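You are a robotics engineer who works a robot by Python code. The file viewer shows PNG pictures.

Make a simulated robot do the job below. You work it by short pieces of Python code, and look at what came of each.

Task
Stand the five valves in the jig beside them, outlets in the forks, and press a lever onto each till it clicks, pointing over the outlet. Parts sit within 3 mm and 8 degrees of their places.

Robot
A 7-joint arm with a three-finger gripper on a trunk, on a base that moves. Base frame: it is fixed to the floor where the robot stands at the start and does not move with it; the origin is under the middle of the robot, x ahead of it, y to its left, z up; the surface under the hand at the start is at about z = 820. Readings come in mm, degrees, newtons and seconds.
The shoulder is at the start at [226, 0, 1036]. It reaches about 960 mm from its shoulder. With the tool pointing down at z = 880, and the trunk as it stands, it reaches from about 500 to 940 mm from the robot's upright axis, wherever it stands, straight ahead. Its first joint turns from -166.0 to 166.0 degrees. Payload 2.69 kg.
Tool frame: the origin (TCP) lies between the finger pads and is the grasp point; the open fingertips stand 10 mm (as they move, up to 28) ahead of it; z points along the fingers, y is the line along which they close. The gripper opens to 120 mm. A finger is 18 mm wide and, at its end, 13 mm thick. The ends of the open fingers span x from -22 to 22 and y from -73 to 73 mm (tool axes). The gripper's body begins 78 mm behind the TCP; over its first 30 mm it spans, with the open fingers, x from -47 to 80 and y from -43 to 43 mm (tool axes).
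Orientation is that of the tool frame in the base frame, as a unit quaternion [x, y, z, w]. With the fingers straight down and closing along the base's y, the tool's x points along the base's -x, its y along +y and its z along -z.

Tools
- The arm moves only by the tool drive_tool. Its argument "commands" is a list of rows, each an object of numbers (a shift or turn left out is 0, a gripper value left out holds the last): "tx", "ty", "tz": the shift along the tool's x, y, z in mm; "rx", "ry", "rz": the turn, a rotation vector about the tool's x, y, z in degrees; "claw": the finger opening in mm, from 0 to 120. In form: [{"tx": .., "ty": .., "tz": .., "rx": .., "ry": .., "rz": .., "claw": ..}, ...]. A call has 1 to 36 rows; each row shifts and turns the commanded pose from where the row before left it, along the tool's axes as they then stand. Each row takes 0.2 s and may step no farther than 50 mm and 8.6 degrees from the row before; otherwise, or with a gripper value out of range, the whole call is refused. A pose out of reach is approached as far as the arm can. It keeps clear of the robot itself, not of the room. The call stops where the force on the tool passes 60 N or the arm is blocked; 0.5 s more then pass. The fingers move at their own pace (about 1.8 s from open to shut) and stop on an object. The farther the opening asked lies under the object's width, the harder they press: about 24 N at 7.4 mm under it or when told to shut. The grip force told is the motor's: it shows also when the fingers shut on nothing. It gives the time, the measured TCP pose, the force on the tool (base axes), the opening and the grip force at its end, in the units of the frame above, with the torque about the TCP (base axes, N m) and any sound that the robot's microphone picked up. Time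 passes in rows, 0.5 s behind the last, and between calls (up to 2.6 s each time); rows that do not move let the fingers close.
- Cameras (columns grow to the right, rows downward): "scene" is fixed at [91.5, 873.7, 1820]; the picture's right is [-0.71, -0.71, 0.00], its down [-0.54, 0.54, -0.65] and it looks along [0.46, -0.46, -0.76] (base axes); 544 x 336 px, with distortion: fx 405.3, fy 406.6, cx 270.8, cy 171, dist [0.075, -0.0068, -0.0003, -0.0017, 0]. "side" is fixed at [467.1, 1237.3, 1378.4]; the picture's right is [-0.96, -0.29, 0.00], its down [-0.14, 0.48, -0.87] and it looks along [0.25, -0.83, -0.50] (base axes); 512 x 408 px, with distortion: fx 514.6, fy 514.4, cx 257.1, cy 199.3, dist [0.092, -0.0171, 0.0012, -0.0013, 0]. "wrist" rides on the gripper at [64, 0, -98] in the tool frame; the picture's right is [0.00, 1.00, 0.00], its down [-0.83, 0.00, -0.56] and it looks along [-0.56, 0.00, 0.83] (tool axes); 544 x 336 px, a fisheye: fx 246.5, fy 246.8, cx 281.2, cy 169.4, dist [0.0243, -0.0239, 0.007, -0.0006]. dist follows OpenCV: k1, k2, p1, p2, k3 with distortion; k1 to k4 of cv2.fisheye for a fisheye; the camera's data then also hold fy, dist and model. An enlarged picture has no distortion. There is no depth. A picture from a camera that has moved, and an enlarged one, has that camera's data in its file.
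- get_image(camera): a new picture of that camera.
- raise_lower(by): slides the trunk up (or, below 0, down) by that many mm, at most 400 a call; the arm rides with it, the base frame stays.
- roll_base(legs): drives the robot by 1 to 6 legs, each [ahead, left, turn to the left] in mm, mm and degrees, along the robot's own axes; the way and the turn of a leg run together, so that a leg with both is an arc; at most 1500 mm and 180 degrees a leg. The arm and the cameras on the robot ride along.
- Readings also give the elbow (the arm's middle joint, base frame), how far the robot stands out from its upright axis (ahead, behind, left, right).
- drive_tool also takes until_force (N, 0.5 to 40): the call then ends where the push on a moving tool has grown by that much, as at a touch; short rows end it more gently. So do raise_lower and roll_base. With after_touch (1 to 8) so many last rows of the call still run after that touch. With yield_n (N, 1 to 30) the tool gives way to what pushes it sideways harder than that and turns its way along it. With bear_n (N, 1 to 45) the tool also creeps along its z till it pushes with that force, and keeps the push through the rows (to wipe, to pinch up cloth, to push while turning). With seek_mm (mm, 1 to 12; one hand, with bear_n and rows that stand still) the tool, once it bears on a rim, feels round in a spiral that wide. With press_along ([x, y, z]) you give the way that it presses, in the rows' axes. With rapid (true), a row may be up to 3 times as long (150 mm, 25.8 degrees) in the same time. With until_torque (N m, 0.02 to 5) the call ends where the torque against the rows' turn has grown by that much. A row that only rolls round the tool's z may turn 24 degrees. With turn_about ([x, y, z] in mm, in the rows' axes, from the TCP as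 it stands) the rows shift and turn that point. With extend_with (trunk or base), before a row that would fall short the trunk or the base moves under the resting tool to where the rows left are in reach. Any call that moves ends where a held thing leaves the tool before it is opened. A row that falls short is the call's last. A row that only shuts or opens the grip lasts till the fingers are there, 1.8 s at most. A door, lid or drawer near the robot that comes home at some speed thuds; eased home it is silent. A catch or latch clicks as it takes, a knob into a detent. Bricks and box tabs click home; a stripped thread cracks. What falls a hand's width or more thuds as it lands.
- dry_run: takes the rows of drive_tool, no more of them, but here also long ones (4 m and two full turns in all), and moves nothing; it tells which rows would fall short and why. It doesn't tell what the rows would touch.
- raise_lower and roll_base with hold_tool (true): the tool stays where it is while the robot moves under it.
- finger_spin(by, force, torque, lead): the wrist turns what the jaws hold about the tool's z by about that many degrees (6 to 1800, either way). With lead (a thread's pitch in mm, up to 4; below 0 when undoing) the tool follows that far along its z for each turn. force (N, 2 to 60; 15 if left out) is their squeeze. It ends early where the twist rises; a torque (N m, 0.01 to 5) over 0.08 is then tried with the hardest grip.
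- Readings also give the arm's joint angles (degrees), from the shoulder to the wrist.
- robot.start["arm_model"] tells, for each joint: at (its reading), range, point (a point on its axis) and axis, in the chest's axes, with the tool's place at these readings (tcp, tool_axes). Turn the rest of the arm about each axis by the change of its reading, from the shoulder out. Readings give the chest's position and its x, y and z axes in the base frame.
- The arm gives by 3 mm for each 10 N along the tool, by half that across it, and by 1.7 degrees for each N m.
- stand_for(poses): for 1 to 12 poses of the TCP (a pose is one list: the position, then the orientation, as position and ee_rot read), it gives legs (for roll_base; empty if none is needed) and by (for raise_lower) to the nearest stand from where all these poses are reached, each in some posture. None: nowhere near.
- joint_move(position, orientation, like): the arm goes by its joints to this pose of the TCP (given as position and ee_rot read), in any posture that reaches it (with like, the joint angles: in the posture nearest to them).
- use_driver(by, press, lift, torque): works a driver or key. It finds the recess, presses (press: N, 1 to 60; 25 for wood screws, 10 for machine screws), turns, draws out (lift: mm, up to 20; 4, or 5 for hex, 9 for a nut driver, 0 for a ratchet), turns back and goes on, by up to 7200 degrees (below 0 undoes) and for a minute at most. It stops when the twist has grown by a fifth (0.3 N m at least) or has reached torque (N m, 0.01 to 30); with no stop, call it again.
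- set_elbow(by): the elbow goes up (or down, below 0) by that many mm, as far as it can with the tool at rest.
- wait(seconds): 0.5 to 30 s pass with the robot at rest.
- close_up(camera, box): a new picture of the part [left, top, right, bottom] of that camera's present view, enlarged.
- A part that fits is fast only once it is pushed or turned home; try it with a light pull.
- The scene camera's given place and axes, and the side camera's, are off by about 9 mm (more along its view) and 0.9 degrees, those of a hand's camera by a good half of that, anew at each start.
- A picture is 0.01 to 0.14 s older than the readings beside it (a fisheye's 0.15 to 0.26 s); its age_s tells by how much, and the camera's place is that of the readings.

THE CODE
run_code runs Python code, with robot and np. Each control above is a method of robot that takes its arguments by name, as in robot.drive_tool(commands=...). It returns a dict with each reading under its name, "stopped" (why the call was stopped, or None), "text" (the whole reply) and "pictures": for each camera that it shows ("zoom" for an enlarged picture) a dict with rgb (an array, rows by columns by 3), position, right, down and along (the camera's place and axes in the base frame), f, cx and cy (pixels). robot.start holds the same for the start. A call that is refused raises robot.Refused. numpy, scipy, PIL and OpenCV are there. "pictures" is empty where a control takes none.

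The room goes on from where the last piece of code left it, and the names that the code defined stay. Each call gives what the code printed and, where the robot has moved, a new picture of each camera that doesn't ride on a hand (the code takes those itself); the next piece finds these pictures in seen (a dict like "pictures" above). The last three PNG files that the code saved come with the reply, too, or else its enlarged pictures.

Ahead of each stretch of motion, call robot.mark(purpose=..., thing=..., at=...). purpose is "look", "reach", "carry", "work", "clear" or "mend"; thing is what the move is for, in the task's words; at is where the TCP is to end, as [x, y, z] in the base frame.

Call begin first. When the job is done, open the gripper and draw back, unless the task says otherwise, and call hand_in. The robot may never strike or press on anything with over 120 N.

Request:
begin()

```text
The code runs in /workdir/runs/start0.
time_s: 0.0
position: [521.5, -111.4, 1057.4]
ee_rot: [0.0, 1.0, 0.001, 0.0]
ft_force: [0.0, 0.2, 0.3]
ft_torque: [0.0, 0.02, -0.01]
finger_gap: 119.9
grip_force: 0.1
joint angles: [87.2, 107.1, -54.3, 122.7, -54.7, 108.0, -133.1]
elbow: [271.6, -337.6, 1162.2]
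trunk travel left (down, up): [-613.0, 0.0]
robot x, y, heading: [-2.0, -1.6, -0.1]
stands out: [573.0, 306.0, 306.0, 410.0]
chest position: [125.5, -0.2, 1036.8]
chest axes: [[1.0, 0.0, 0.0], [0.0, 1.0, 0.0], [0.0, 0.0, 1.0]]
at 0 s; pictures: scene, side
```

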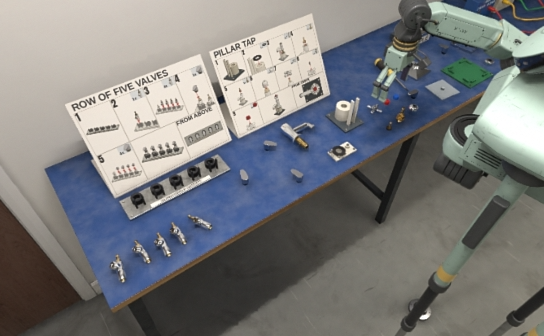

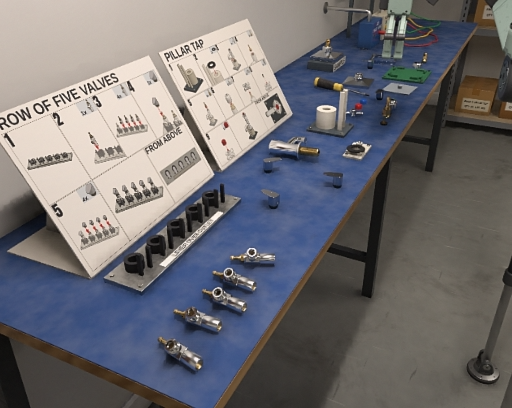

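```python
from PIL import Image
import cv2, json
print(robot.start.keys())
print(robot.start['arm_model'])
def save(p,name):
    Image.fromarray(p['rgb']).save(name)
r=robot.close_up(camera='side',box=[0,50,220,280]); p=r['pictures']['zoom']; save(p,'a.png'); print({k:v for k,v in p.items() if k!='rgb'},p['rgb'].shape)
r=robot.close_up(camera='scene',box=[60,45,240,200]); save(r['pictures']['zoom'],'b.png')
r=robot.close_up(camera='side',box=[90,170,300,390]); save(r['pictures']['zoom'],'c.png')
print(r['text'])
```

```text
dict_keys(['stopped', 'text', 'time_s', 'position', 'ee_rot', 'ft_force', 'ft_torque', 'finger_gap', 'grip_force', 'joint angles', 'elbow', 'trunk travel left (down, up)', 'robot x, y, heading', 'stands out', 'chest position', 'chest axes', 'pictures', 'arm_model'])
{'at': [87.2, 107.13, -54.3, 122.74, -54.7, 108.04, -133.12], 'range': [[-164.0, 164.0], [-66.0, 124.0], [-147.0, 147.0], [2.0, 147.0], [-164.0, 164.0], [-115.0, 115.0], [-172.0, 172.0]], 'point': [[100.0, 0.0, 100.0], [100.0, 0.0, 0.0], [105.0, -103.1, 31.8], [145.1, -336.2, 125.7], [236.7, -280.5, 180.8], [395.8, -110.7, 256.6], [395.8, -110.6, 186.6]], 'axis': [[0.0, 0.0, -1.0], [-0.9988, -0.0488, 0.0], [0.0466, -0.9545, 0.2945], [-0.5945, 0.2104, 0.7761], [0.65, 0.6939, 0.3098], [-0.7299, 0.6836, 0.0001], [0.0, 0.0001, -1.0]], 'slides': [False, False, False, False, False, False, False], 'tcp': [395.8, -110.6, 21.2], 'tool_axes': [[-1.0, 0.0, 0.0], [0.0, 1.0, 0.0001], [0.0, 0.0001, -1.0]]}
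{'position': array([ 467.1, 1237.3, 1378.4]), 'right': array([-0.9574, -0.2888,  0.    ]), 'down': array([-0.144 ,  0.4774, -0.8668]), 'along': array([ 0.2503, -0.8299, -0.4986]), 'f': 921.3, 'cx': 463.6, 'cy': 265.5, 'age_s': 0.037} (410, 512, 3)
1.88 times; it has an f, cx and cy of its own
at 0 s; pictures: a.png, b.png, c.png
```

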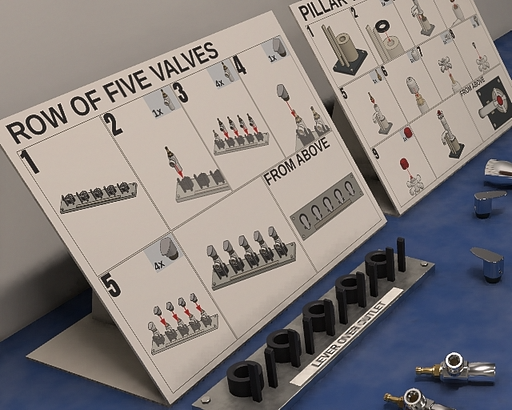

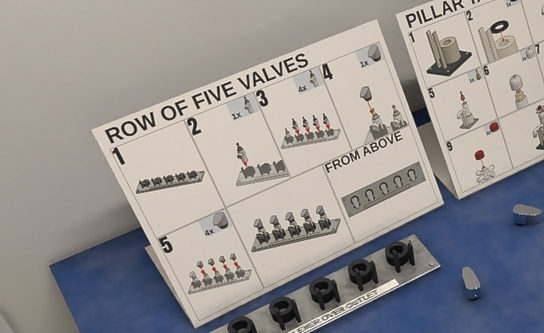

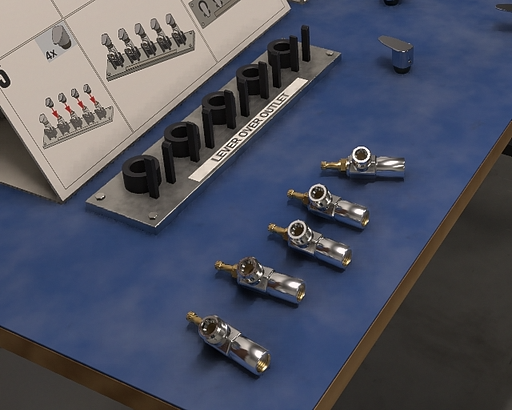

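```python
def zoom(cam,box,name=None,up=2):
    r=robot.close_up(camera=cam,box=box); p=r['pictures']['zoom']
    if name:
        im=Image.fromarray(p['rgb']); im=im.resize((im.width*up,im.height*up),Image.LANCZOS); im.save(name)
    return p
z1=zoom('side',[150,235,290,380],'a.png')
z2=zoom('side',[100,175,245,295],'b.png')
z3=zoom('scene',[210,60,440,200],'c.png')
```

```text
at 0 s; pictures: a.png, b.png, c.png
```

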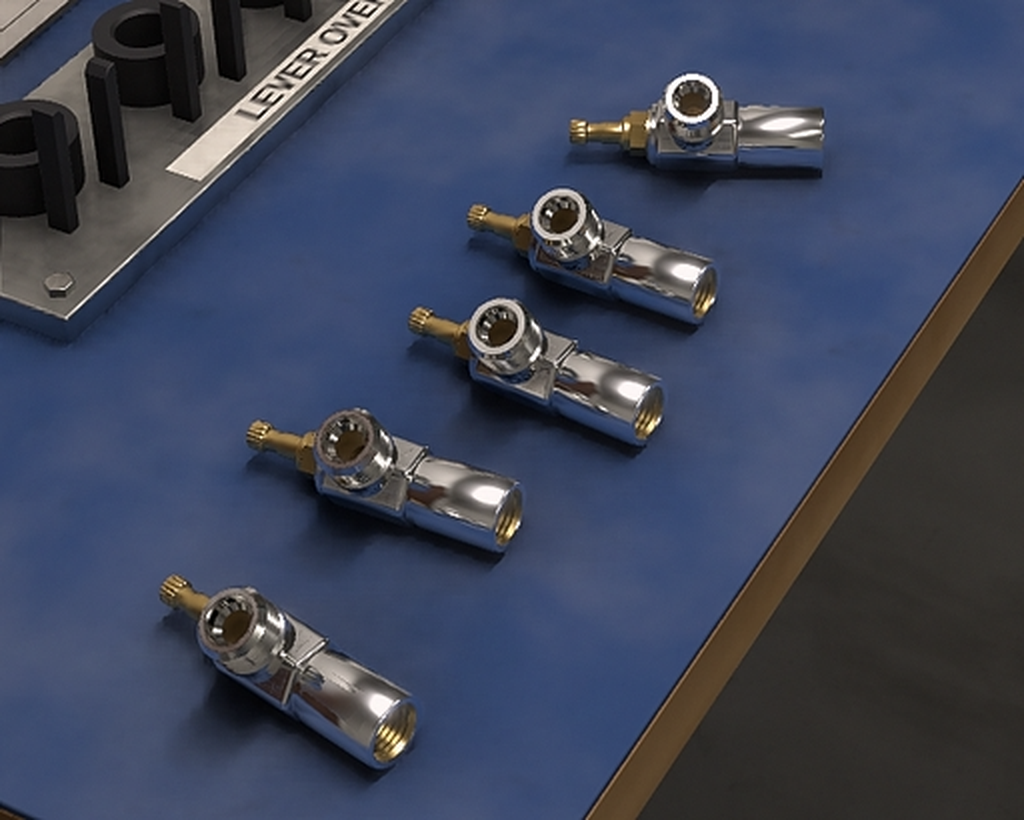

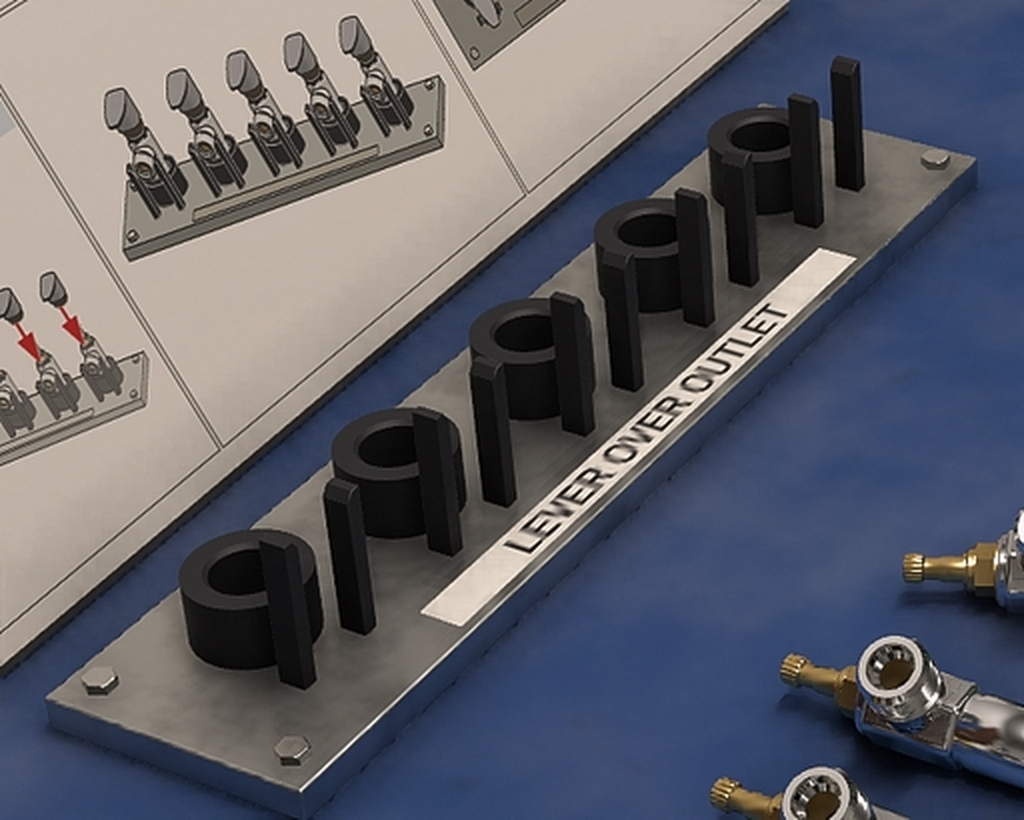

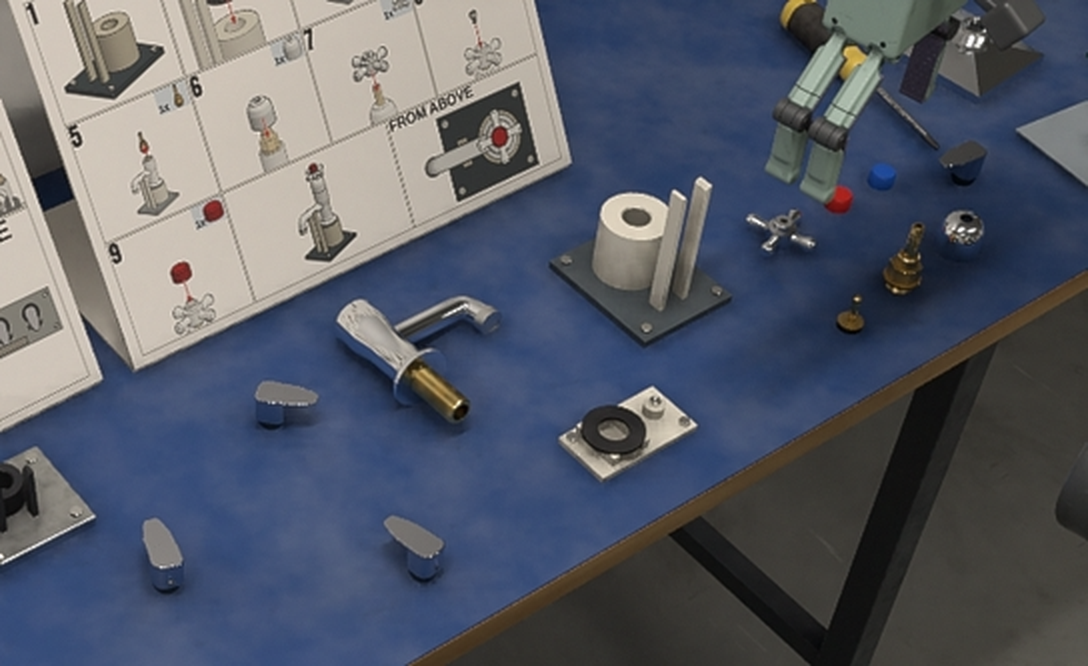

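```python
z4=zoom('side',[295,20,445,135],'a.png')
z5=zoom('scene',[370,0,544,130],'b.png')
r=robot.get_image(camera='wrist'); w0=r['pictures']['wrist']; Image.fromarray(w0['rgb']).resize((1088,672),Image.LANCZOS).save('c.png'); print({k:v for k,v in w0.items() if k!='rgb'})
print({k:v for k,v in robot.start['pictures']['side'].items() if k!='rgb'})
print({k:v for k,v in robot.start['pictures']['scene'].items() if k!='rgb'})
```

```text
{'position': array([ 457.1, -111.4, 1156.1]), 'right': array([-0.0026,  1.    , -0.    ]), 'down': array([0.8306, 0.0022, 0.5569]), 'along': array([ 0.5569,  0.0014, -0.8306]), 'f': 246.5, 'cx': 281.2, 'cy': 169.4, 'fy': 246.8, 'dist': array([ 0.0243, -0.0239,  0.007 , -0.0006]), 'model': 'fisheye', 'age_s': 0.188}
{'position': array([ 467.1, 1237.3, 1378.4]), 'right': array([-0.9574, -0.2888,  0.    ]), 'down': array([-0.144 ,  0.4774, -0.8668]), 'along': array([ 0.2503, -0.8299, -0.4986]), 'f': 514.6, 'cx': 257.1, 'cy': 199.3, 'fy': 514.4, 'dist': array([ 0.092 , -0.0171,  0.0012, -0.0013,  0.    ]), 'model': 'radial', 'age_s': 0.037}
{'position': array([  91.5,  873.7, 1820. ]), 'right': array([-0.708 , -0.7062,  0.    ]), 'down': array([-0.5359,  0.5372, -0.6513]), 'along': array([ 0.46  , -0.4611, -0.7588]), 'f': 405.3, 'cx': 270.8, 'cy': 171.0, 'fy': 406.6, 'dist': array([ 0.075 , -0.0068, -0.0003, -0.0017,  0.    ]), 'model': 'radial', 'age_s': 0.04}
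at 0 s; pictures: a.png, b.png, c.png
```

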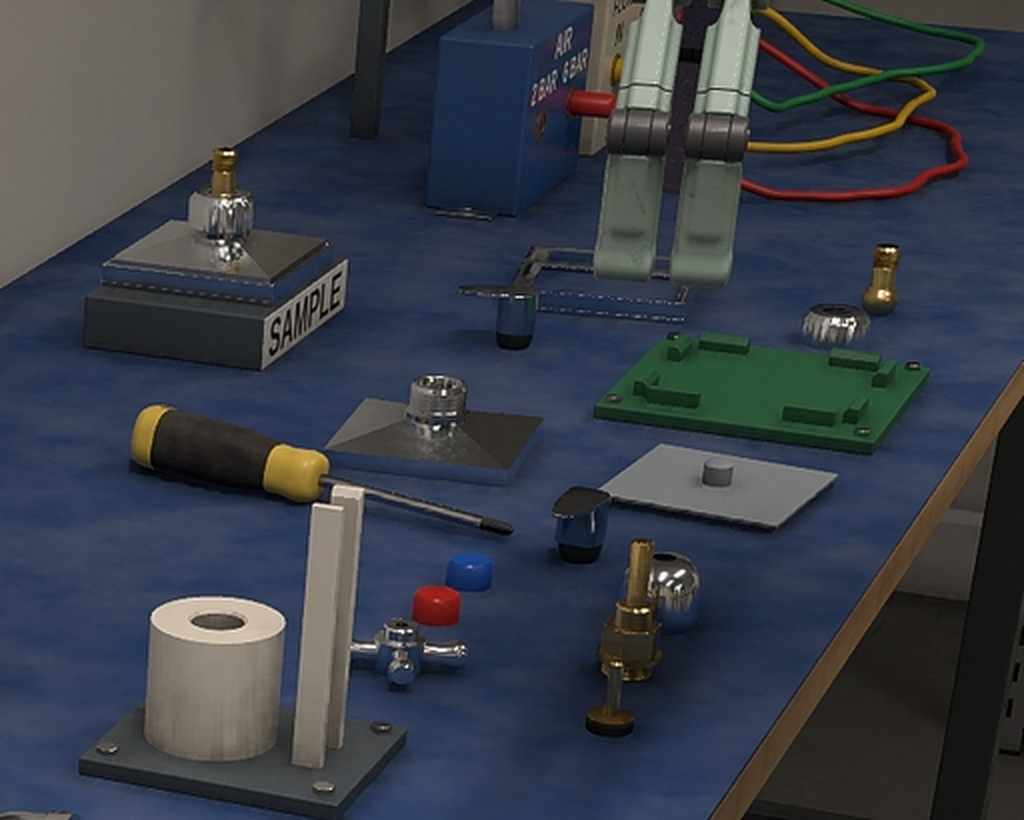

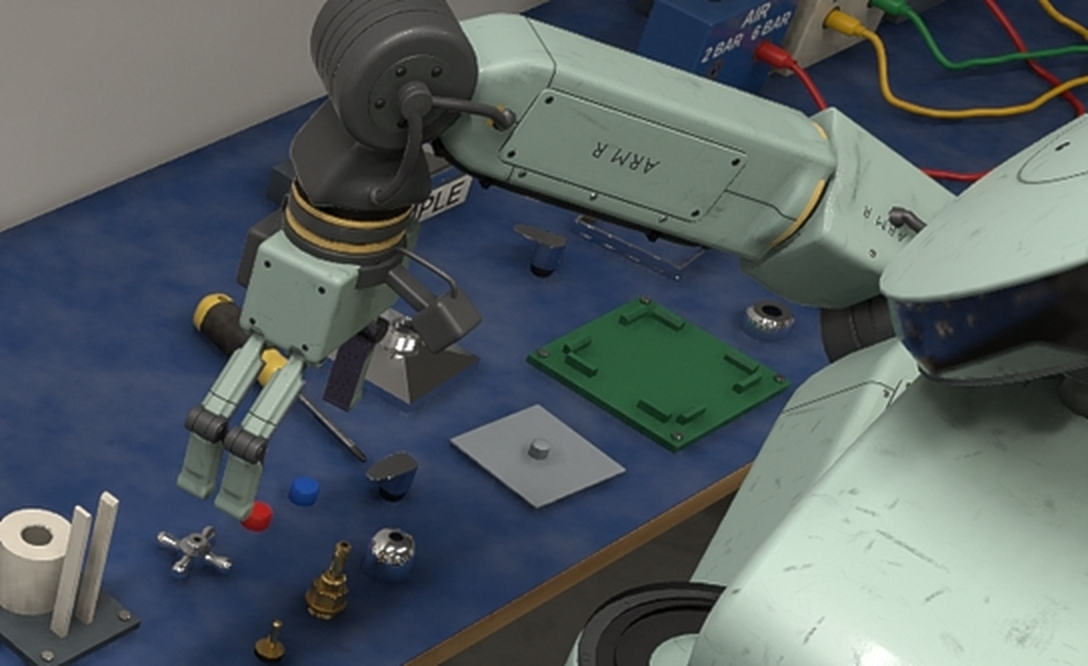

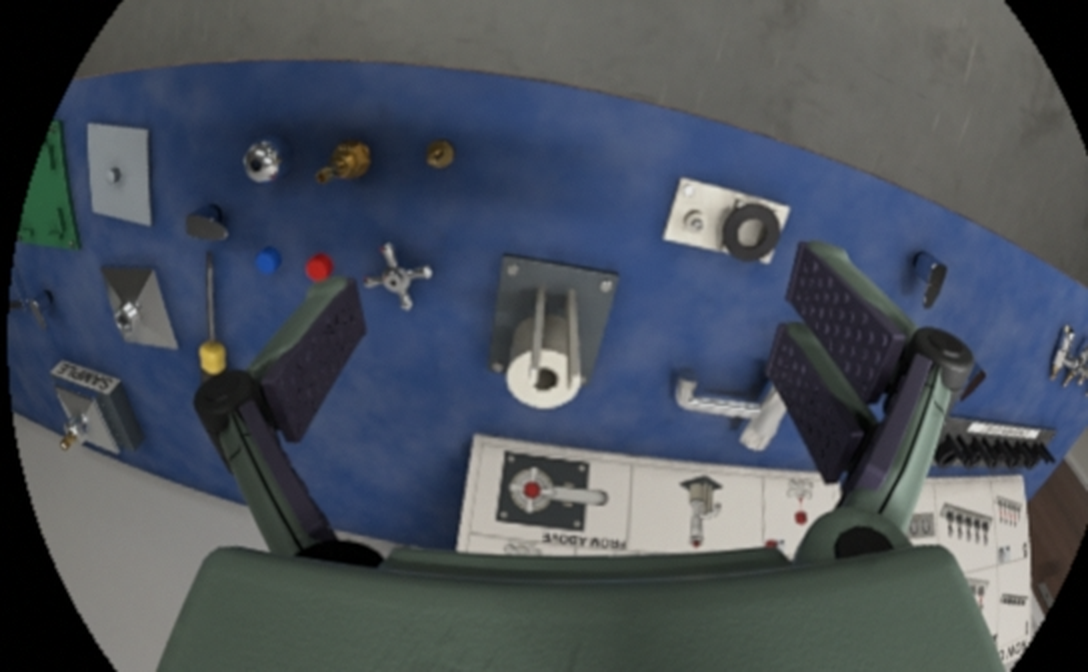

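```python
from scipy.spatial.transform import Rotation as R
from scipy.optimize import least_squares
np.set_printoptions(precision=2,suppress=True,linewidth=150)
def camR(p): return np.array([p['right'],p['down'],p['along']]).T
def ray(p,u,v):
    K=np.array([[p['f'],0,p['cx']],[0,p.get('fy',p['f']),p['cy']],[0,0,1.]])
    pt=np.array([[[u,v]]],float)
    if p.get('model')=='fisheye': n=cv2.fisheye.undistortPoints(pt,K,np.array(p['dist']))[0,0]
    elif p.get('model')=='radial': n=cv2.undistortPoints(pt,K,np.array(p['dist']))[0,0]
    else: n=np.array([(u-p['cx'])/p['f'],(v-p['cy'])/p.get('fy',p['f'])])
    d=camR(p)@np.array([n[0],n[1],1]); return np.array(p['position'],float),d/np.linalg.norm(d)
def onz(p,u,v,z,up=1):
    o,d=ray(p,(u+.5)/up-.5,(v+.5)/up-.5); return o+d*(z-o[2])/d[2]
def tri(rs):
    A=np.zeros((3,3));b=np.zeros(3)
    for o,d in rs:
        M=np.eye(3)-np.outer(d,d);A+=M;b+=M@o
    x=np.linalg.solve(A,b); return x,[float(np.linalg.norm(np.cross(x-o,d))) for o,d in rs]
S0=robot.start['pictures']['side']; C0=robot.start['pictures']['scene']
print('plate corners side',[onz(z2,u,v,828,2) for u,v in [(47,700),(303,790),(977,157)]])
print('valves side', [ (onz(z1,*a,832,2),onz(z1,*b,832,2)) for a,b in [((570,130),(825,138)),((470,215),(705,293)),((412,318),(650,417)),((250,433),(508,518)),((166,585),(397,733))]])
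print('levers scene',[onz(z3,u,v,820,2) for u,v in [(170,585),(272,420),(424,574),(963,177)]], onz(z5,541,268,820,2))
print('levers side',onz(z4,580,553,820,2),onz(z4,513,342,820,2))
print('edge', onz(S0,215,407,820),onz(S0,390,150,820),onz(C0,113,309,820),onz(C0,400,140,820))
z6=zoom('scene',[100,145,240,290],'a.png',3)
z7=zoom('side',[250,145,350,220],'b.png')
z8=zoom('side',[70,60,215,255],'c.png',3)
```

```text
plate corners side [array([913.57, 649.63, 828.  ]), array([836.59, 662.17, 828.  ]), array([778.13, 325.39, 828.  ])]
valves side [(array([726.99, 540.41, 832.  ]), array([650.02, 521.53, 832.  ])), (array([741.45, 589.17, 832.  ]), array([663.71, 603.43, 832.  ])), (array([740.27, 638.05, 832.  ]), array([662.66, 657.83, 832.  ])), (array([764.26, 695.12, 832.  ]), array([686.16, 705.34, 832.  ])), (array([760.93, 752.89, 832.  ]), array([686.3 , 781.09, 832.  ]))]
levers scene [array([717.63, 358.45, 820.  ]), array([777.34, 203.94, 820.  ]), array([604.55, 232.34, 820.  ]), array([ 575.36, -380.34,  820.  ])] [ 645.76 -718.73  820.  ]
levers side [ 555.4  -438.32  820.  ] [ 624.93 -793.3   820.  ]
edge [645.95 828.56 820.  ] [491.45 -37.55 820.  ] [656.9  860.38 820.  ] [ 480.9  -148.82  820.  ]
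at 0 s; pictures: a.png, b.png, c.png
```

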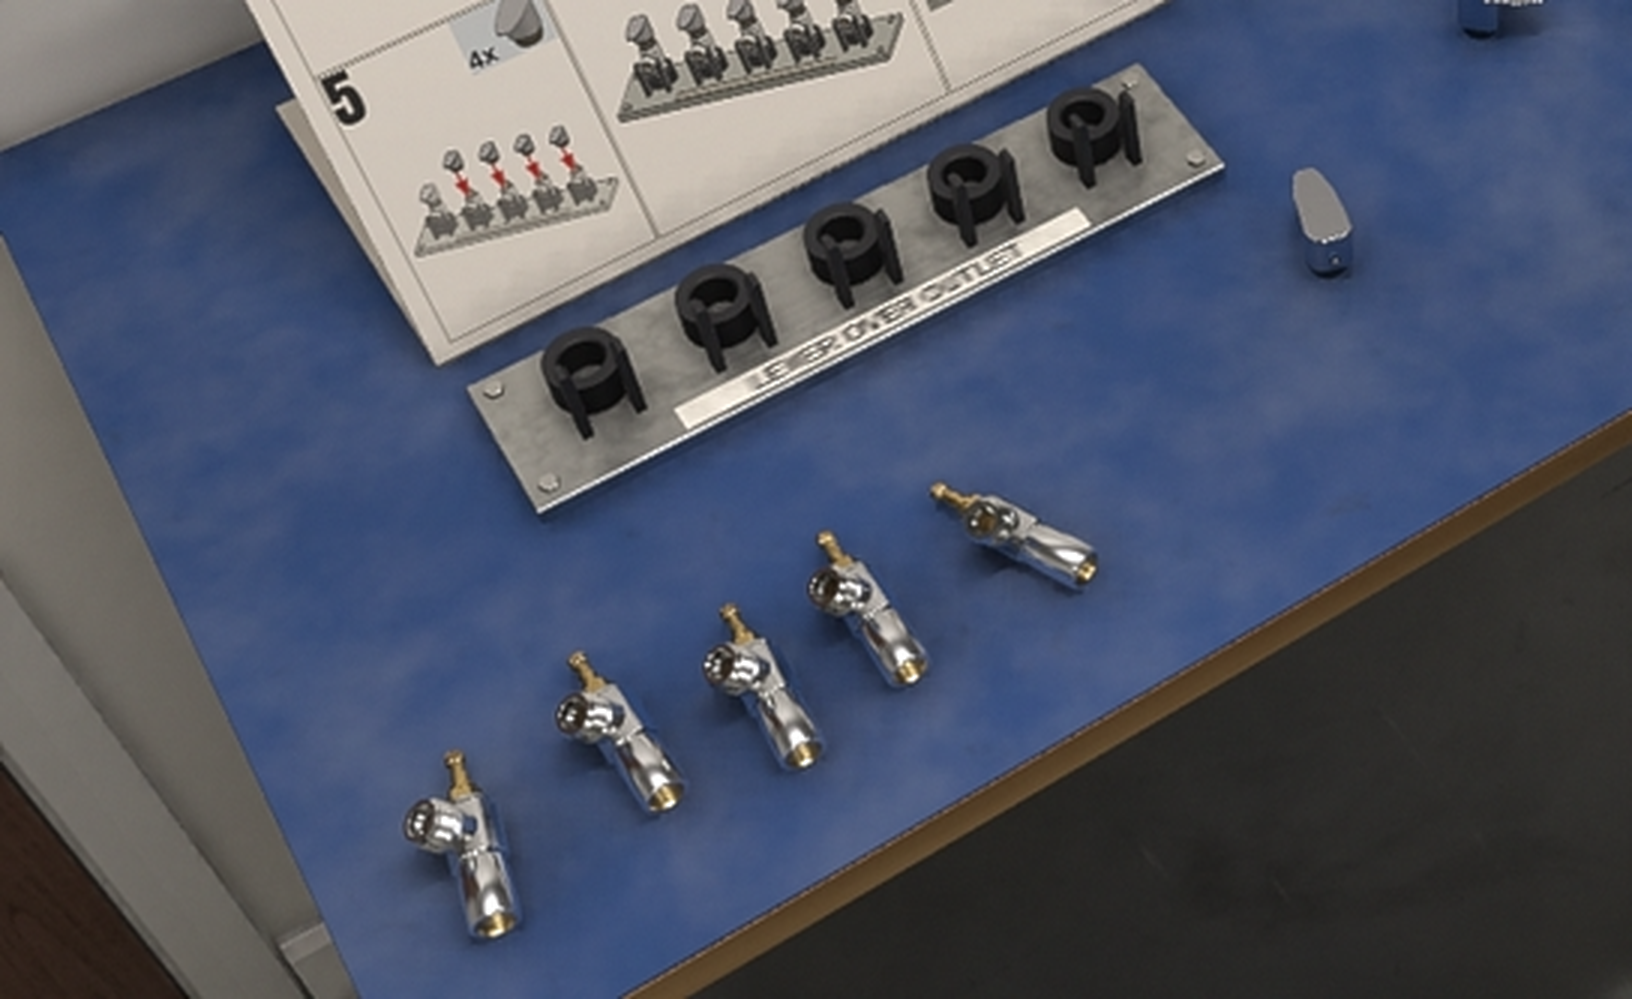

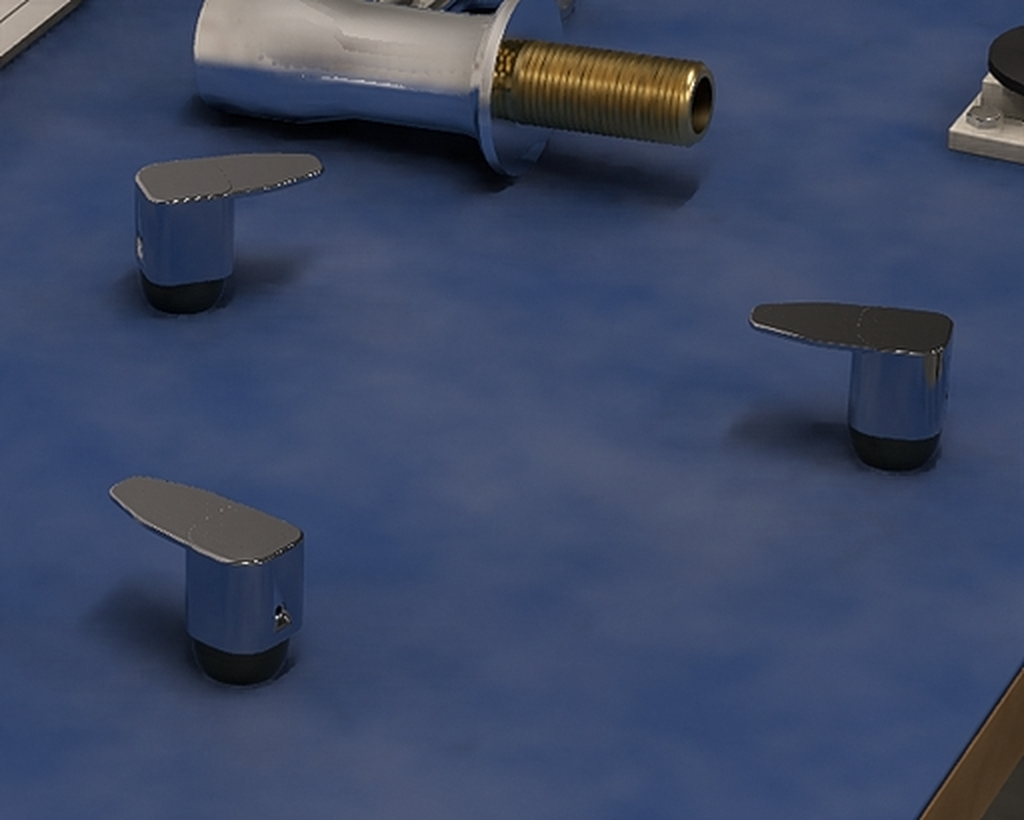

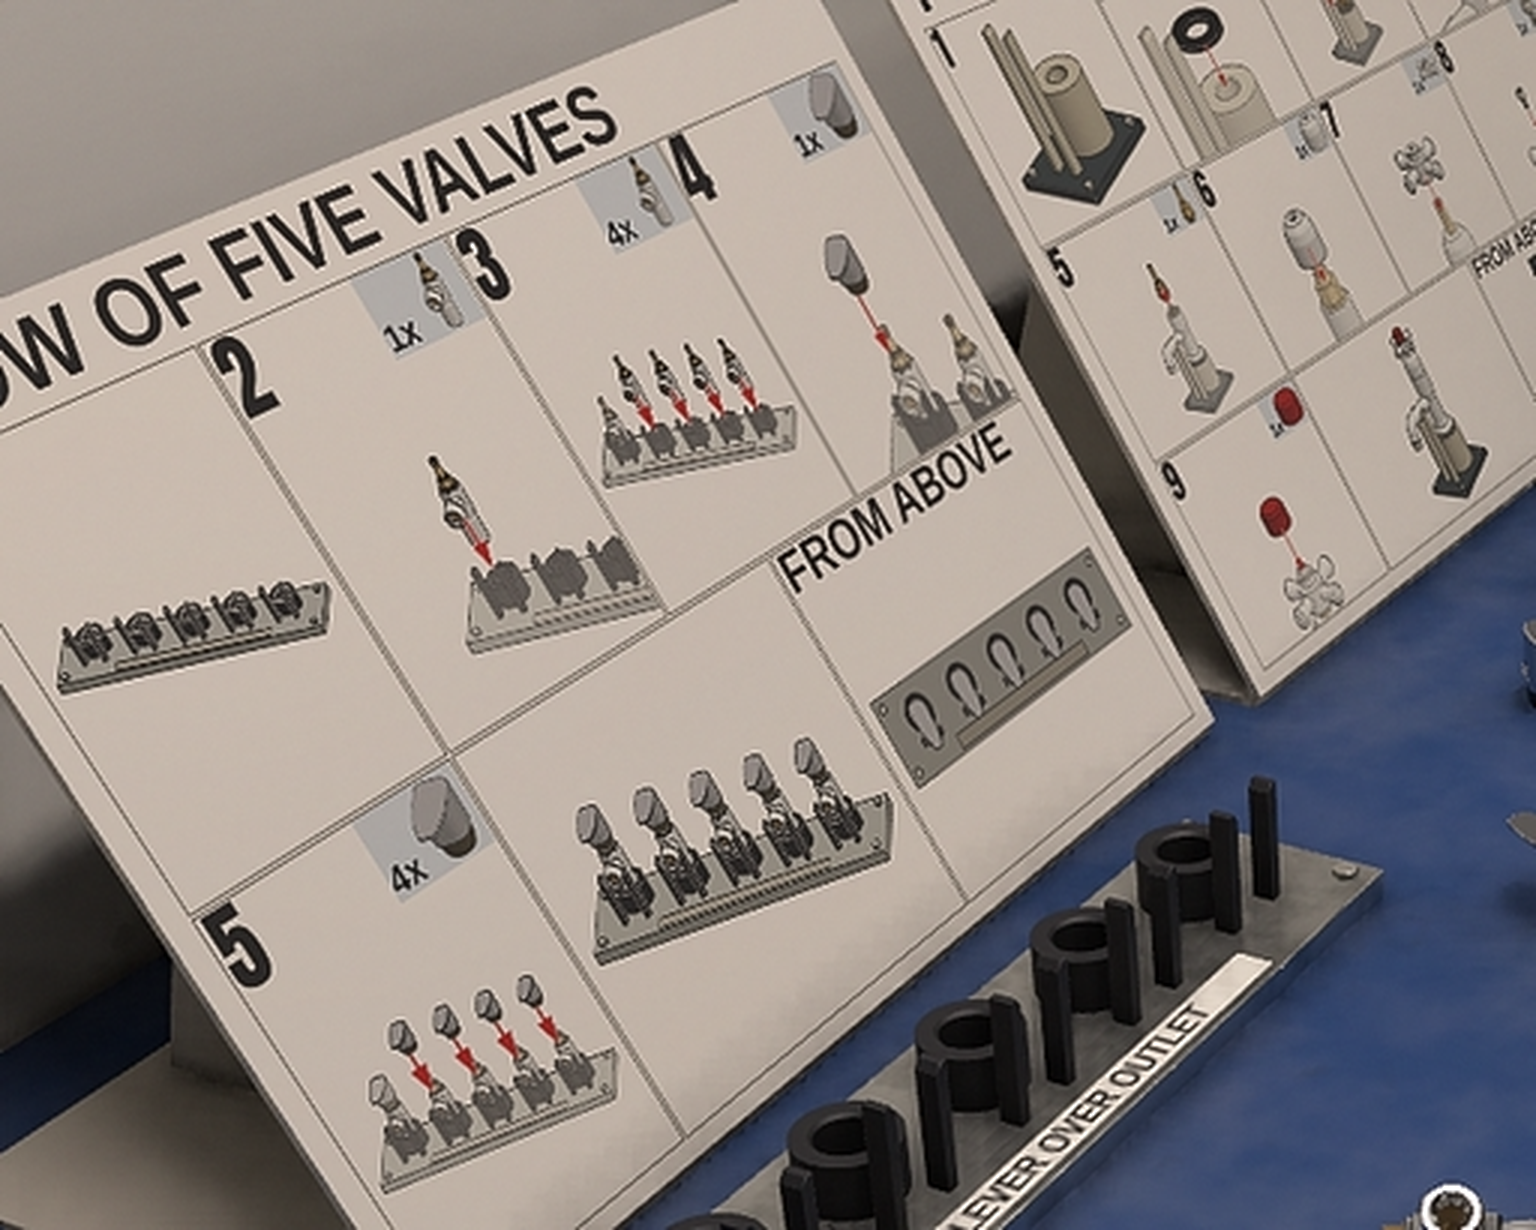

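```python
import time
def mosaic(cam,box,s=5.0):
    P=S0 if cam=='side' else C0
    W,H=P['rgb'].shape[1],P['rgb'].shape[0]
    tw,th=W/s,H/s
    f=P['f']*s
    ox,oy=box[0]*s,box[1]*s
    cx,cy=P['cx']*s-ox,P['cy']*s-oy
    w,h=int((box[2]-box[0])*s),int((box[3]-box[1])*s)
    out=np.zeros((h,w,3),np.uint8)
    nx=max(1,int(np.ceil((box[2]-box[0]-tw)/(tw*.85)))+1); ny=max(1,int(np.ceil((box[3]-box[1]-th)/(th*.85)))+1)
    for x in np.linspace(box[0],max(box[0],box[2]-tw),nx):
        for y in np.linspace(box[1],max(box[1],box[3]-th),ny):
            p=robot.close_up(camera=cam,box=[int(x),int(y),min(W,int(x+tw)),min(H,int(y+th))])['pictures']['zoom']
            k=f/p['f']
            M=np.array([[k,0,cx-k*p['cx']],[0,k,cy-k*p['cy']]])
            im=cv2.warpAffine(p['rgb'],M,(w,h),flags=cv2.INTER_CUBIC)
            m=np.zeros(p['rgb'].shape[:2],np.uint8); m[3:-3,3:-3]=1
            m=cv2.warpAffine(m,M,(w,h),flags=cv2.INTER_NEAREST)>0
            out[m]=im[m]
    return dict(rgb=out,position=P['position'],right=P['right'],down=P['down'],along=P['along'],f=f,cx=cx,cy=cy,cam=cam)
t=time.time()
MS=mosaic('side',[0,0,512,408]); MC=mosaic('scene',[0,0,544,336])
print(time.time()-t)
Image.fromarray(MS['rgb']).resize((1536,1224)).save('a.png'); Image.fromarray(MC['rgb']).resize((1632,1008)).save('b.png')
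```

```text
34.462332248687744
at 0 s; pictures: a.png, b.png
```

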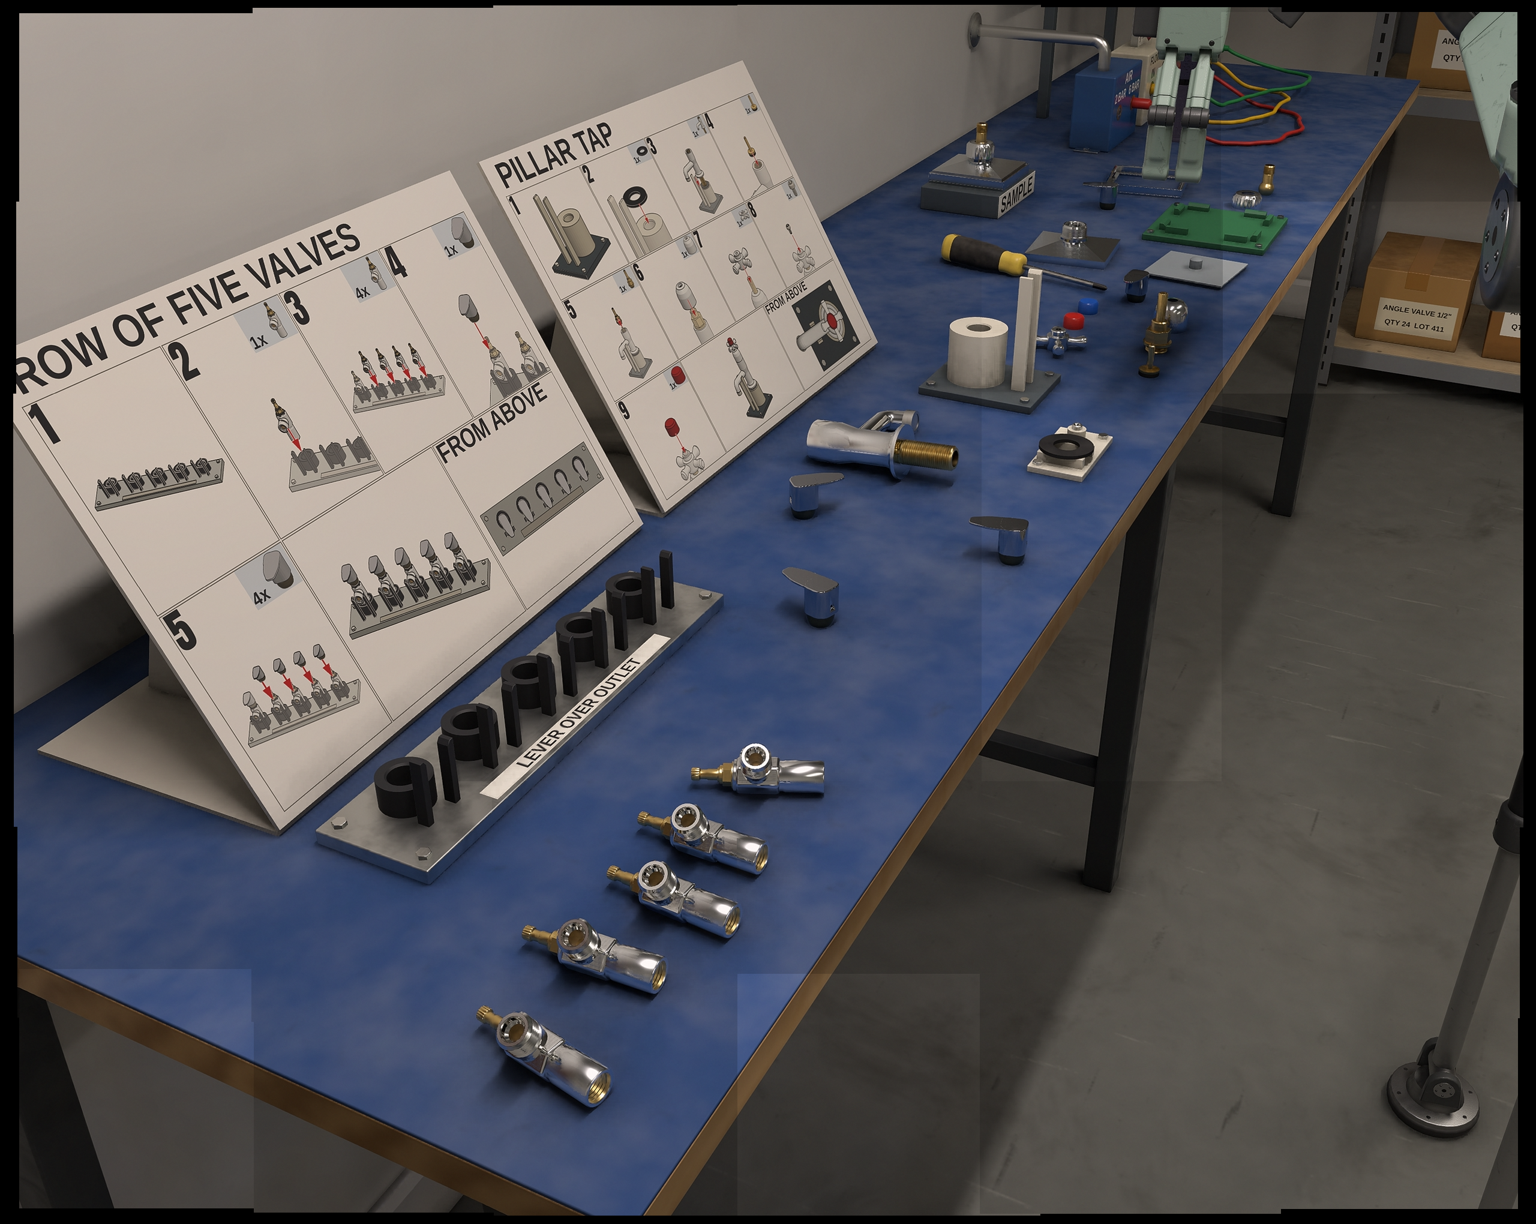

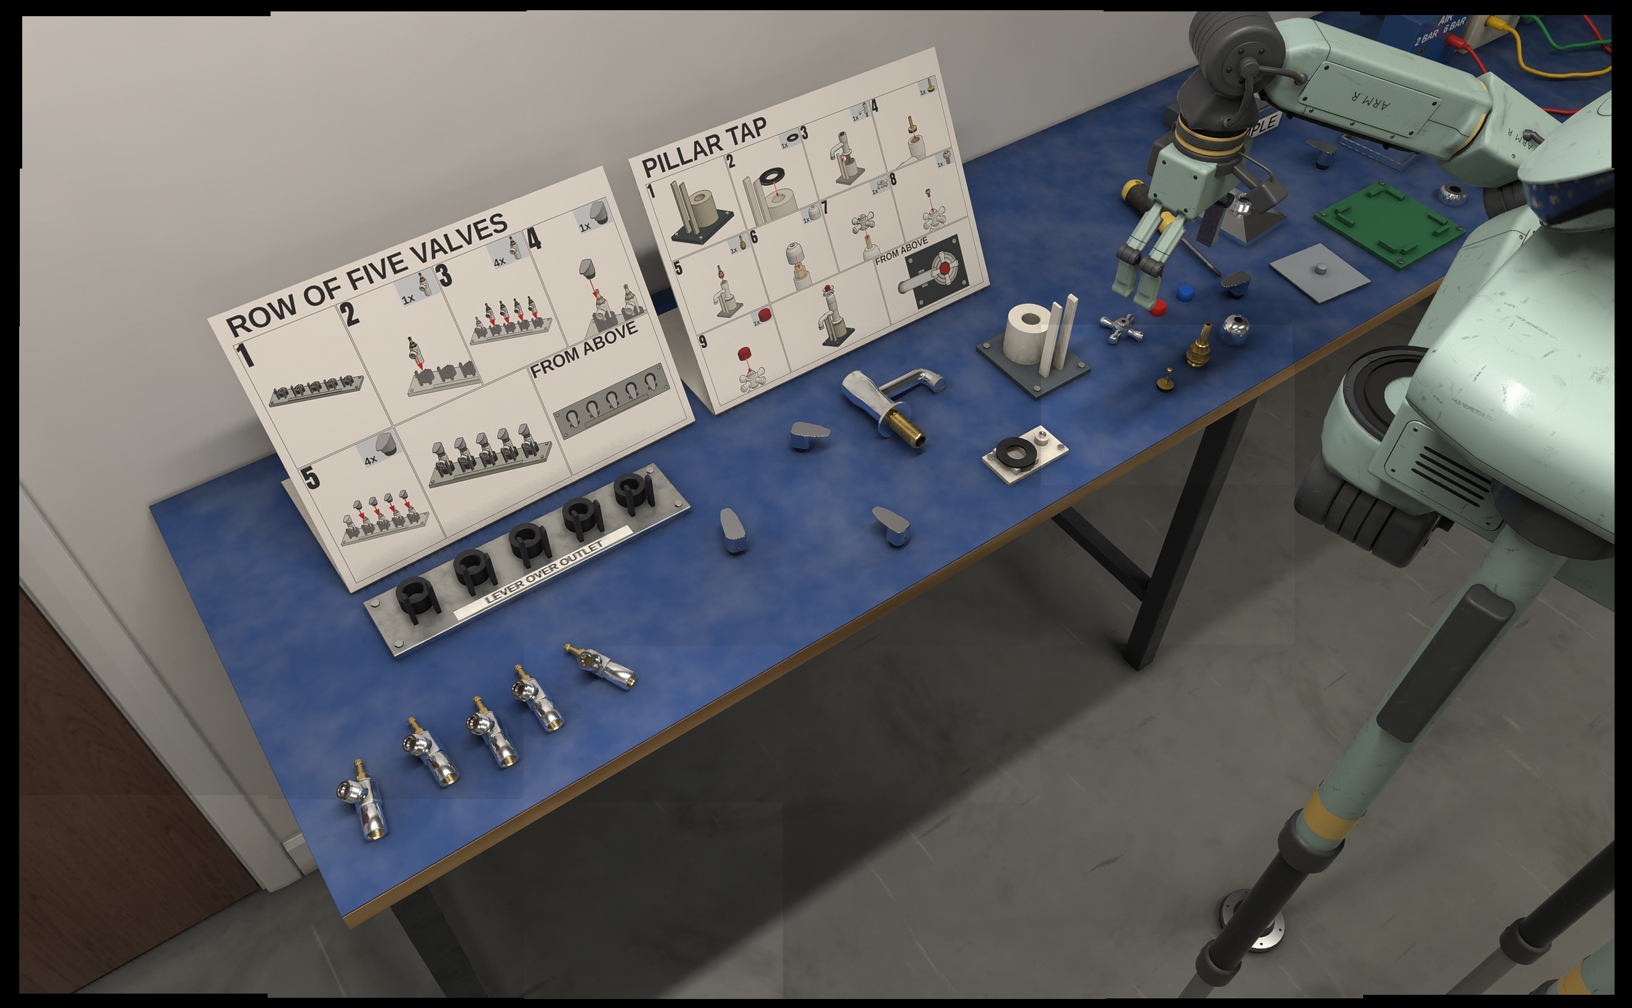

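```python
def m3(pts): return (np.array(pts,float)+.5)*5/3-.5
gS=cv2.cvtColor(MS['rgb'],cv2.COLOR_RGB2GRAY); gC=cv2.cvtColor(MC['rgb'],cv2.COLOR_RGB2GRAY)
def planematch(ps,pc,poly=None,n=80,win=25):
    ps,pc=m3(ps),m3(pc)
    H,_=cv2.findHomography(pc,ps)
    mask=np.zeros_like(gC); cv2.fillPoly(mask,[(pc if poly is None else m3(poly)).astype(np.int32)],255); mask=cv2.erode(mask,np.ones((9,9)))
    c=cv2.goodFeaturesToTrack(gC,n,0.05,18,mask=mask)
    for it in range(3):
        w=cv2.warpPerspective(cv2.GaussianBlur(gS,(0,0),0.6),H,gC.shape[::-1],flags=cv2.INTER_LINEAR|cv2.WARP_INVERSE_MAP)
        w=np.clip(w*(gC[mask>0].mean()/w[mask>0].mean()),0,255).astype(np.uint8)
        q,st,e=cv2.calcOpticalFlowPyrLK(gC,w,c,None,winSize=(win,win),maxLevel=0 if it else 1)
        s=cv2.perspectiveTransform(q,H)
        H,inl=cv2.findHomography(c,s,cv2.RANSAC,1.0)
    ok=inl[:,0]>0
    print(ok.sum(),len(ok),np.abs(cv2.perspectiveTransform(c,H)-s)[ok].mean())
    return s[ok,0],c[ok,0]
B1=planematch([(23,407),(451,171),(642,523),(281,829)],[(233,346),(602,166),(694,419),(353,592)])
B2=planematch([(479,161),(743,61),(877,345),(665,513)],[(629,158),(935,47),(990,284),(716,413)])
def tiles(items,name,half=30,up=5,cols=6):
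    # items: (img,u,v,label); crops centred on (u,v) with cross-hair ticks
    n=len(items); T=2*half*up; out=np.zeros((T*((n+cols-1)//cols),T*cols,3),np.uint8)
    for i,(im,u,v,lab) in enumerate(items):
        M=np.array([[up,0,T/2-u*up],[0,up,T/2-v*up]],float)
        t=cv2.warpAffine(im,M,(T,T),flags=cv2.INTER_CUBIC)
        t=(255*(t/255.)**0.7).astype(np.uint8)
        c=T//2
        for a,b in [((c-25,c),(c-5,c)),((c+5,c),(c+25,c)),((c,c-25),(c,c-5)),((c,c+5),(c,c+25))]: cv2.line(t,a,b,(255,0,0),1)
        cv2.putText(t,str(lab),(3,14),0,.5,(255,255,0),1)
        out[i//cols*T:(i//cols+1)*T,i%cols*T:(i%cols+1)*T]=t
    Image.fromarray(out).save(name)
PT={'scBL':((339,822),(375,603)),'scFL':((423,853),(398,643)),'scFR':((706,594),(678,503)),
 'pBL':((316,831),(364,602)),'pFL':((429,872),(395,655)),'pFR':((723,595),(690,506)),
 'red':((1073,316),(1158,305)),'blue':((1088,301),(1186,290)),'pil':((979,327),(1031,319)),
 'gpin':((1196,260),(1322,267)),'tcor':((0,0),(343,917))}
PT={k:[m3(a),m3(b)] for k,(a,b) in PT.items() if k!='tcor'}
it=[]
for k,(a,b) in PT.items(): it+=[(MS['rgb'],*a,k),(MC['rgb'],*b,k)]
tiles(it,'a.png',25,5)
```

```text
80 80 0.06978247
80 80 0.06855135
at 0 s; pictures: a.png
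```

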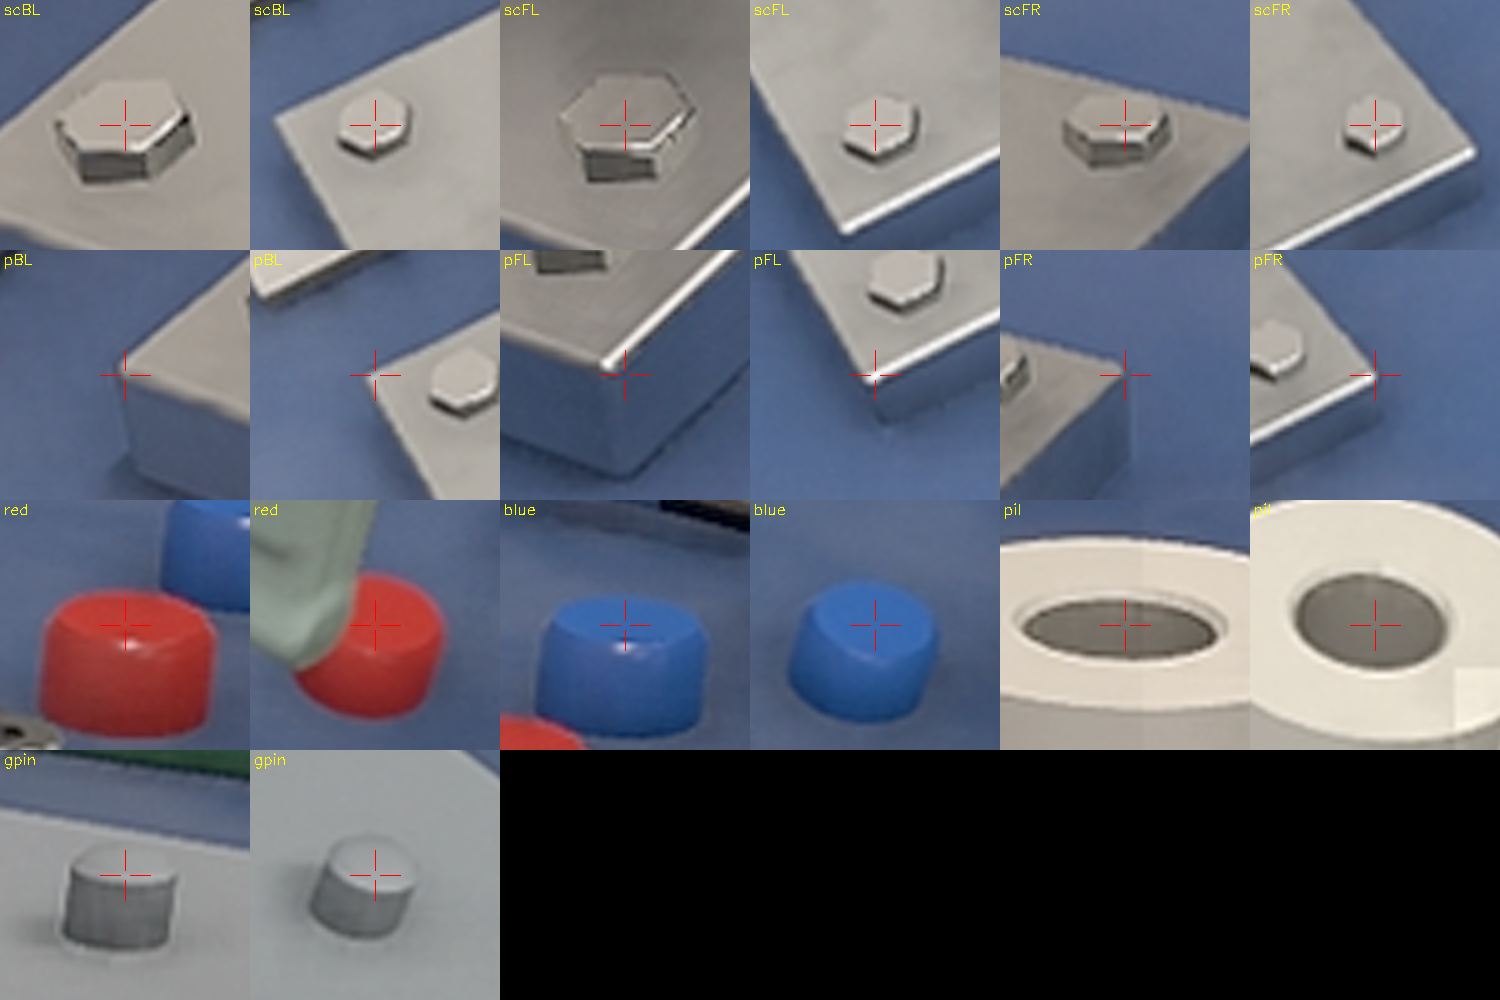

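```python
off={'scBL':((-3,-11),(0,-6)),'scFL':((2,-13),(4,-2)),'scFR':((-10,-8),(0,-4)),'pBL':((-6,-3),(-11,3)),'pFL':((-15,-3),(-8,12)),'pFR':((-1,-5),(4,1)),'red':((4,-11),(4,-12)),'blue':((-1,-6),(-3,-8)),'pil':((-5,2),(-3,-6)),'gpin':((-1,-12),(-4,-13))}
PT2={k:[PT[k][i]+np.array(off[k][i])/5 for i in (0,1)] for k in PT}
CAL={'side':np.zeros(6),'scene':np.zeros(6),'wrist':np.zeros(6)}
def fix(p,cam=None,cal=None):
    cam=cam or p['cam']; c=(cal or CAL)[cam]; q=dict(p)
    R0=camR(p); U,_,Vt=np.linalg.svd(R0); R0=U@Vt
    Rn=R0@R.from_rotvec(np.radians(c[3:])).as_matrix()
    q['position']=np.array(p['position'])+R0@c[:3]; q['right'],q['down'],q['along']=Rn.T; return q
def proj(p,X):
    Y=(np.atleast_2d(X)-p['position'])@camR(p)
    if p.get('model')=='fisheye':
        r=np.hypot(Y[:,0],Y[:,1]); th=np.arctan2(r,Y[:,2]); k=p['dist']; td=th*(1+k[0]*th**2+k[1]*th**4+k[2]*th**6+k[3]*th**8)
        return np.c_[p['f']*td*Y[:,0]/r+p['cx'],p['fy']*td*Y[:,1]/r+p['cy']]
    x,y=Y[:,0]/Y[:,2],Y[:,1]/Y[:,2]
    if p.get('model')=='radial':
        k=p['dist']; r2=x*x+y*y; d=1+k[0]*r2+k[1]*r2*r2
        x,y=x*d+2*k[2]*x*y+k[3]*(r2+2*x*x),y*d+k[2]*(r2+2*y*y)+2*k[3]*x*y
    return np.c_[p['f']*x+p['cx'],p.get('fy',p['f'])*y+p['cy']]
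def rays(p,uv):
    uv=np.atleast_2d(uv); d=np.c_[(uv[:,0]-p['cx'])/p['f'],(uv[:,1]-p['cy'])/p['f'],np.ones(len(uv))]@camR(p).T
    return d/np.linalg.norm(d,axis=1)[:,None]
def tri2(a,ua,b,ub):
    d1,d2=rays(a,ua),rays(b,ub); w=a['position']-b['position']
    B=(d1*d2).sum(1); D=d1@w; E=d2@w; den=1-B*B
    s=(B*E-D)/den; t=(E-B*D)/den
    P=a['position']+d1*s[:,None]; Q=b['position']+d2*t[:,None]
    n=np.cross(d1,d2); n/=np.linalg.norm(n,axis=1)[:,None]
    return (P+Q)/2,((P-Q)*n).sum(1)
US=np.vstack([B1[0],B2[0]]+[v[0] for v in PT2.values()]); UC=np.vstack([B1[1],B2[1]]+[v[1] for v in PT2.values()])
prior=np.array([4,4,8,.5,.5,.5])
def res(x):
    cal={'side':x[:6],'scene':x[6:12]}
    X,e=tri2(fix(MS,cal=cal),US,fix(MC,cal=cal),UC)
    return np.r_[e/0.2,x[:6]/prior,x[6:12]/prior]
s=least_squares(res,np.zeros(12)); CAL['side'],CAL['scene']=s.x[:6],s.x[6:]; print(s.x)
X,e=tri2(fix(MS),US,fix(MC),UC); print(e[:160].std(),e[160:]); print(X[160:])
def ortho(p,x0,x1,y0,y1,z,res=1.0):
    xs=np.arange(x1,x0,-res); ys=np.arange(y1,y0,-res); Yg,Xg=np.meshgrid(ys,xs)
    uv=proj(p,np.c_[Xg.ravel(),Yg.ravel(),np.full(Xg.size,z)]).reshape(*Xg.shape,2).astype(np.float32)
    return cv2.remap(p['rgb'],uv[...,0],uv[...,1],cv2.INTER_LINEAR),uv
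zt=X[163:166,2].mean()-8
oa,uva=ortho(fix(MS),400,1000,-800,900,zt); ob,uvb=ortho(fix(MC),400,1000,-800,900,zt)
Image.fromarray(np.vstack([oa,ob])).save('a.png')
```

```text
[ 0.47 -0.14 -4.67 -0.15 -0.36  0.26  0.03 -0.34  4.87  0.07  0.62 -0.1 ]
0.04235224940171361 [ 0.22 -0.05  0.04 -0.33  0.14 -0.03  0.42 -0.17  0.05 -0.22]
[[ 900.44  657.37  841.75]
 [ 842.26  667.95  841.77]
 [ 787.26  358.5   842.04]
 [ 911.18  665.41  838.65]
 [ 834.36  679.04  838.39]
 [ 776.7   350.48  838.24]
 [ 613.19 -282.99  841.96]
 [ 604.74 -330.95  842.13]
 [ 680.24 -100.86  886.21]
 [ 505.94 -491.5   845.88]]
at 0 s; pictures: a.png
```

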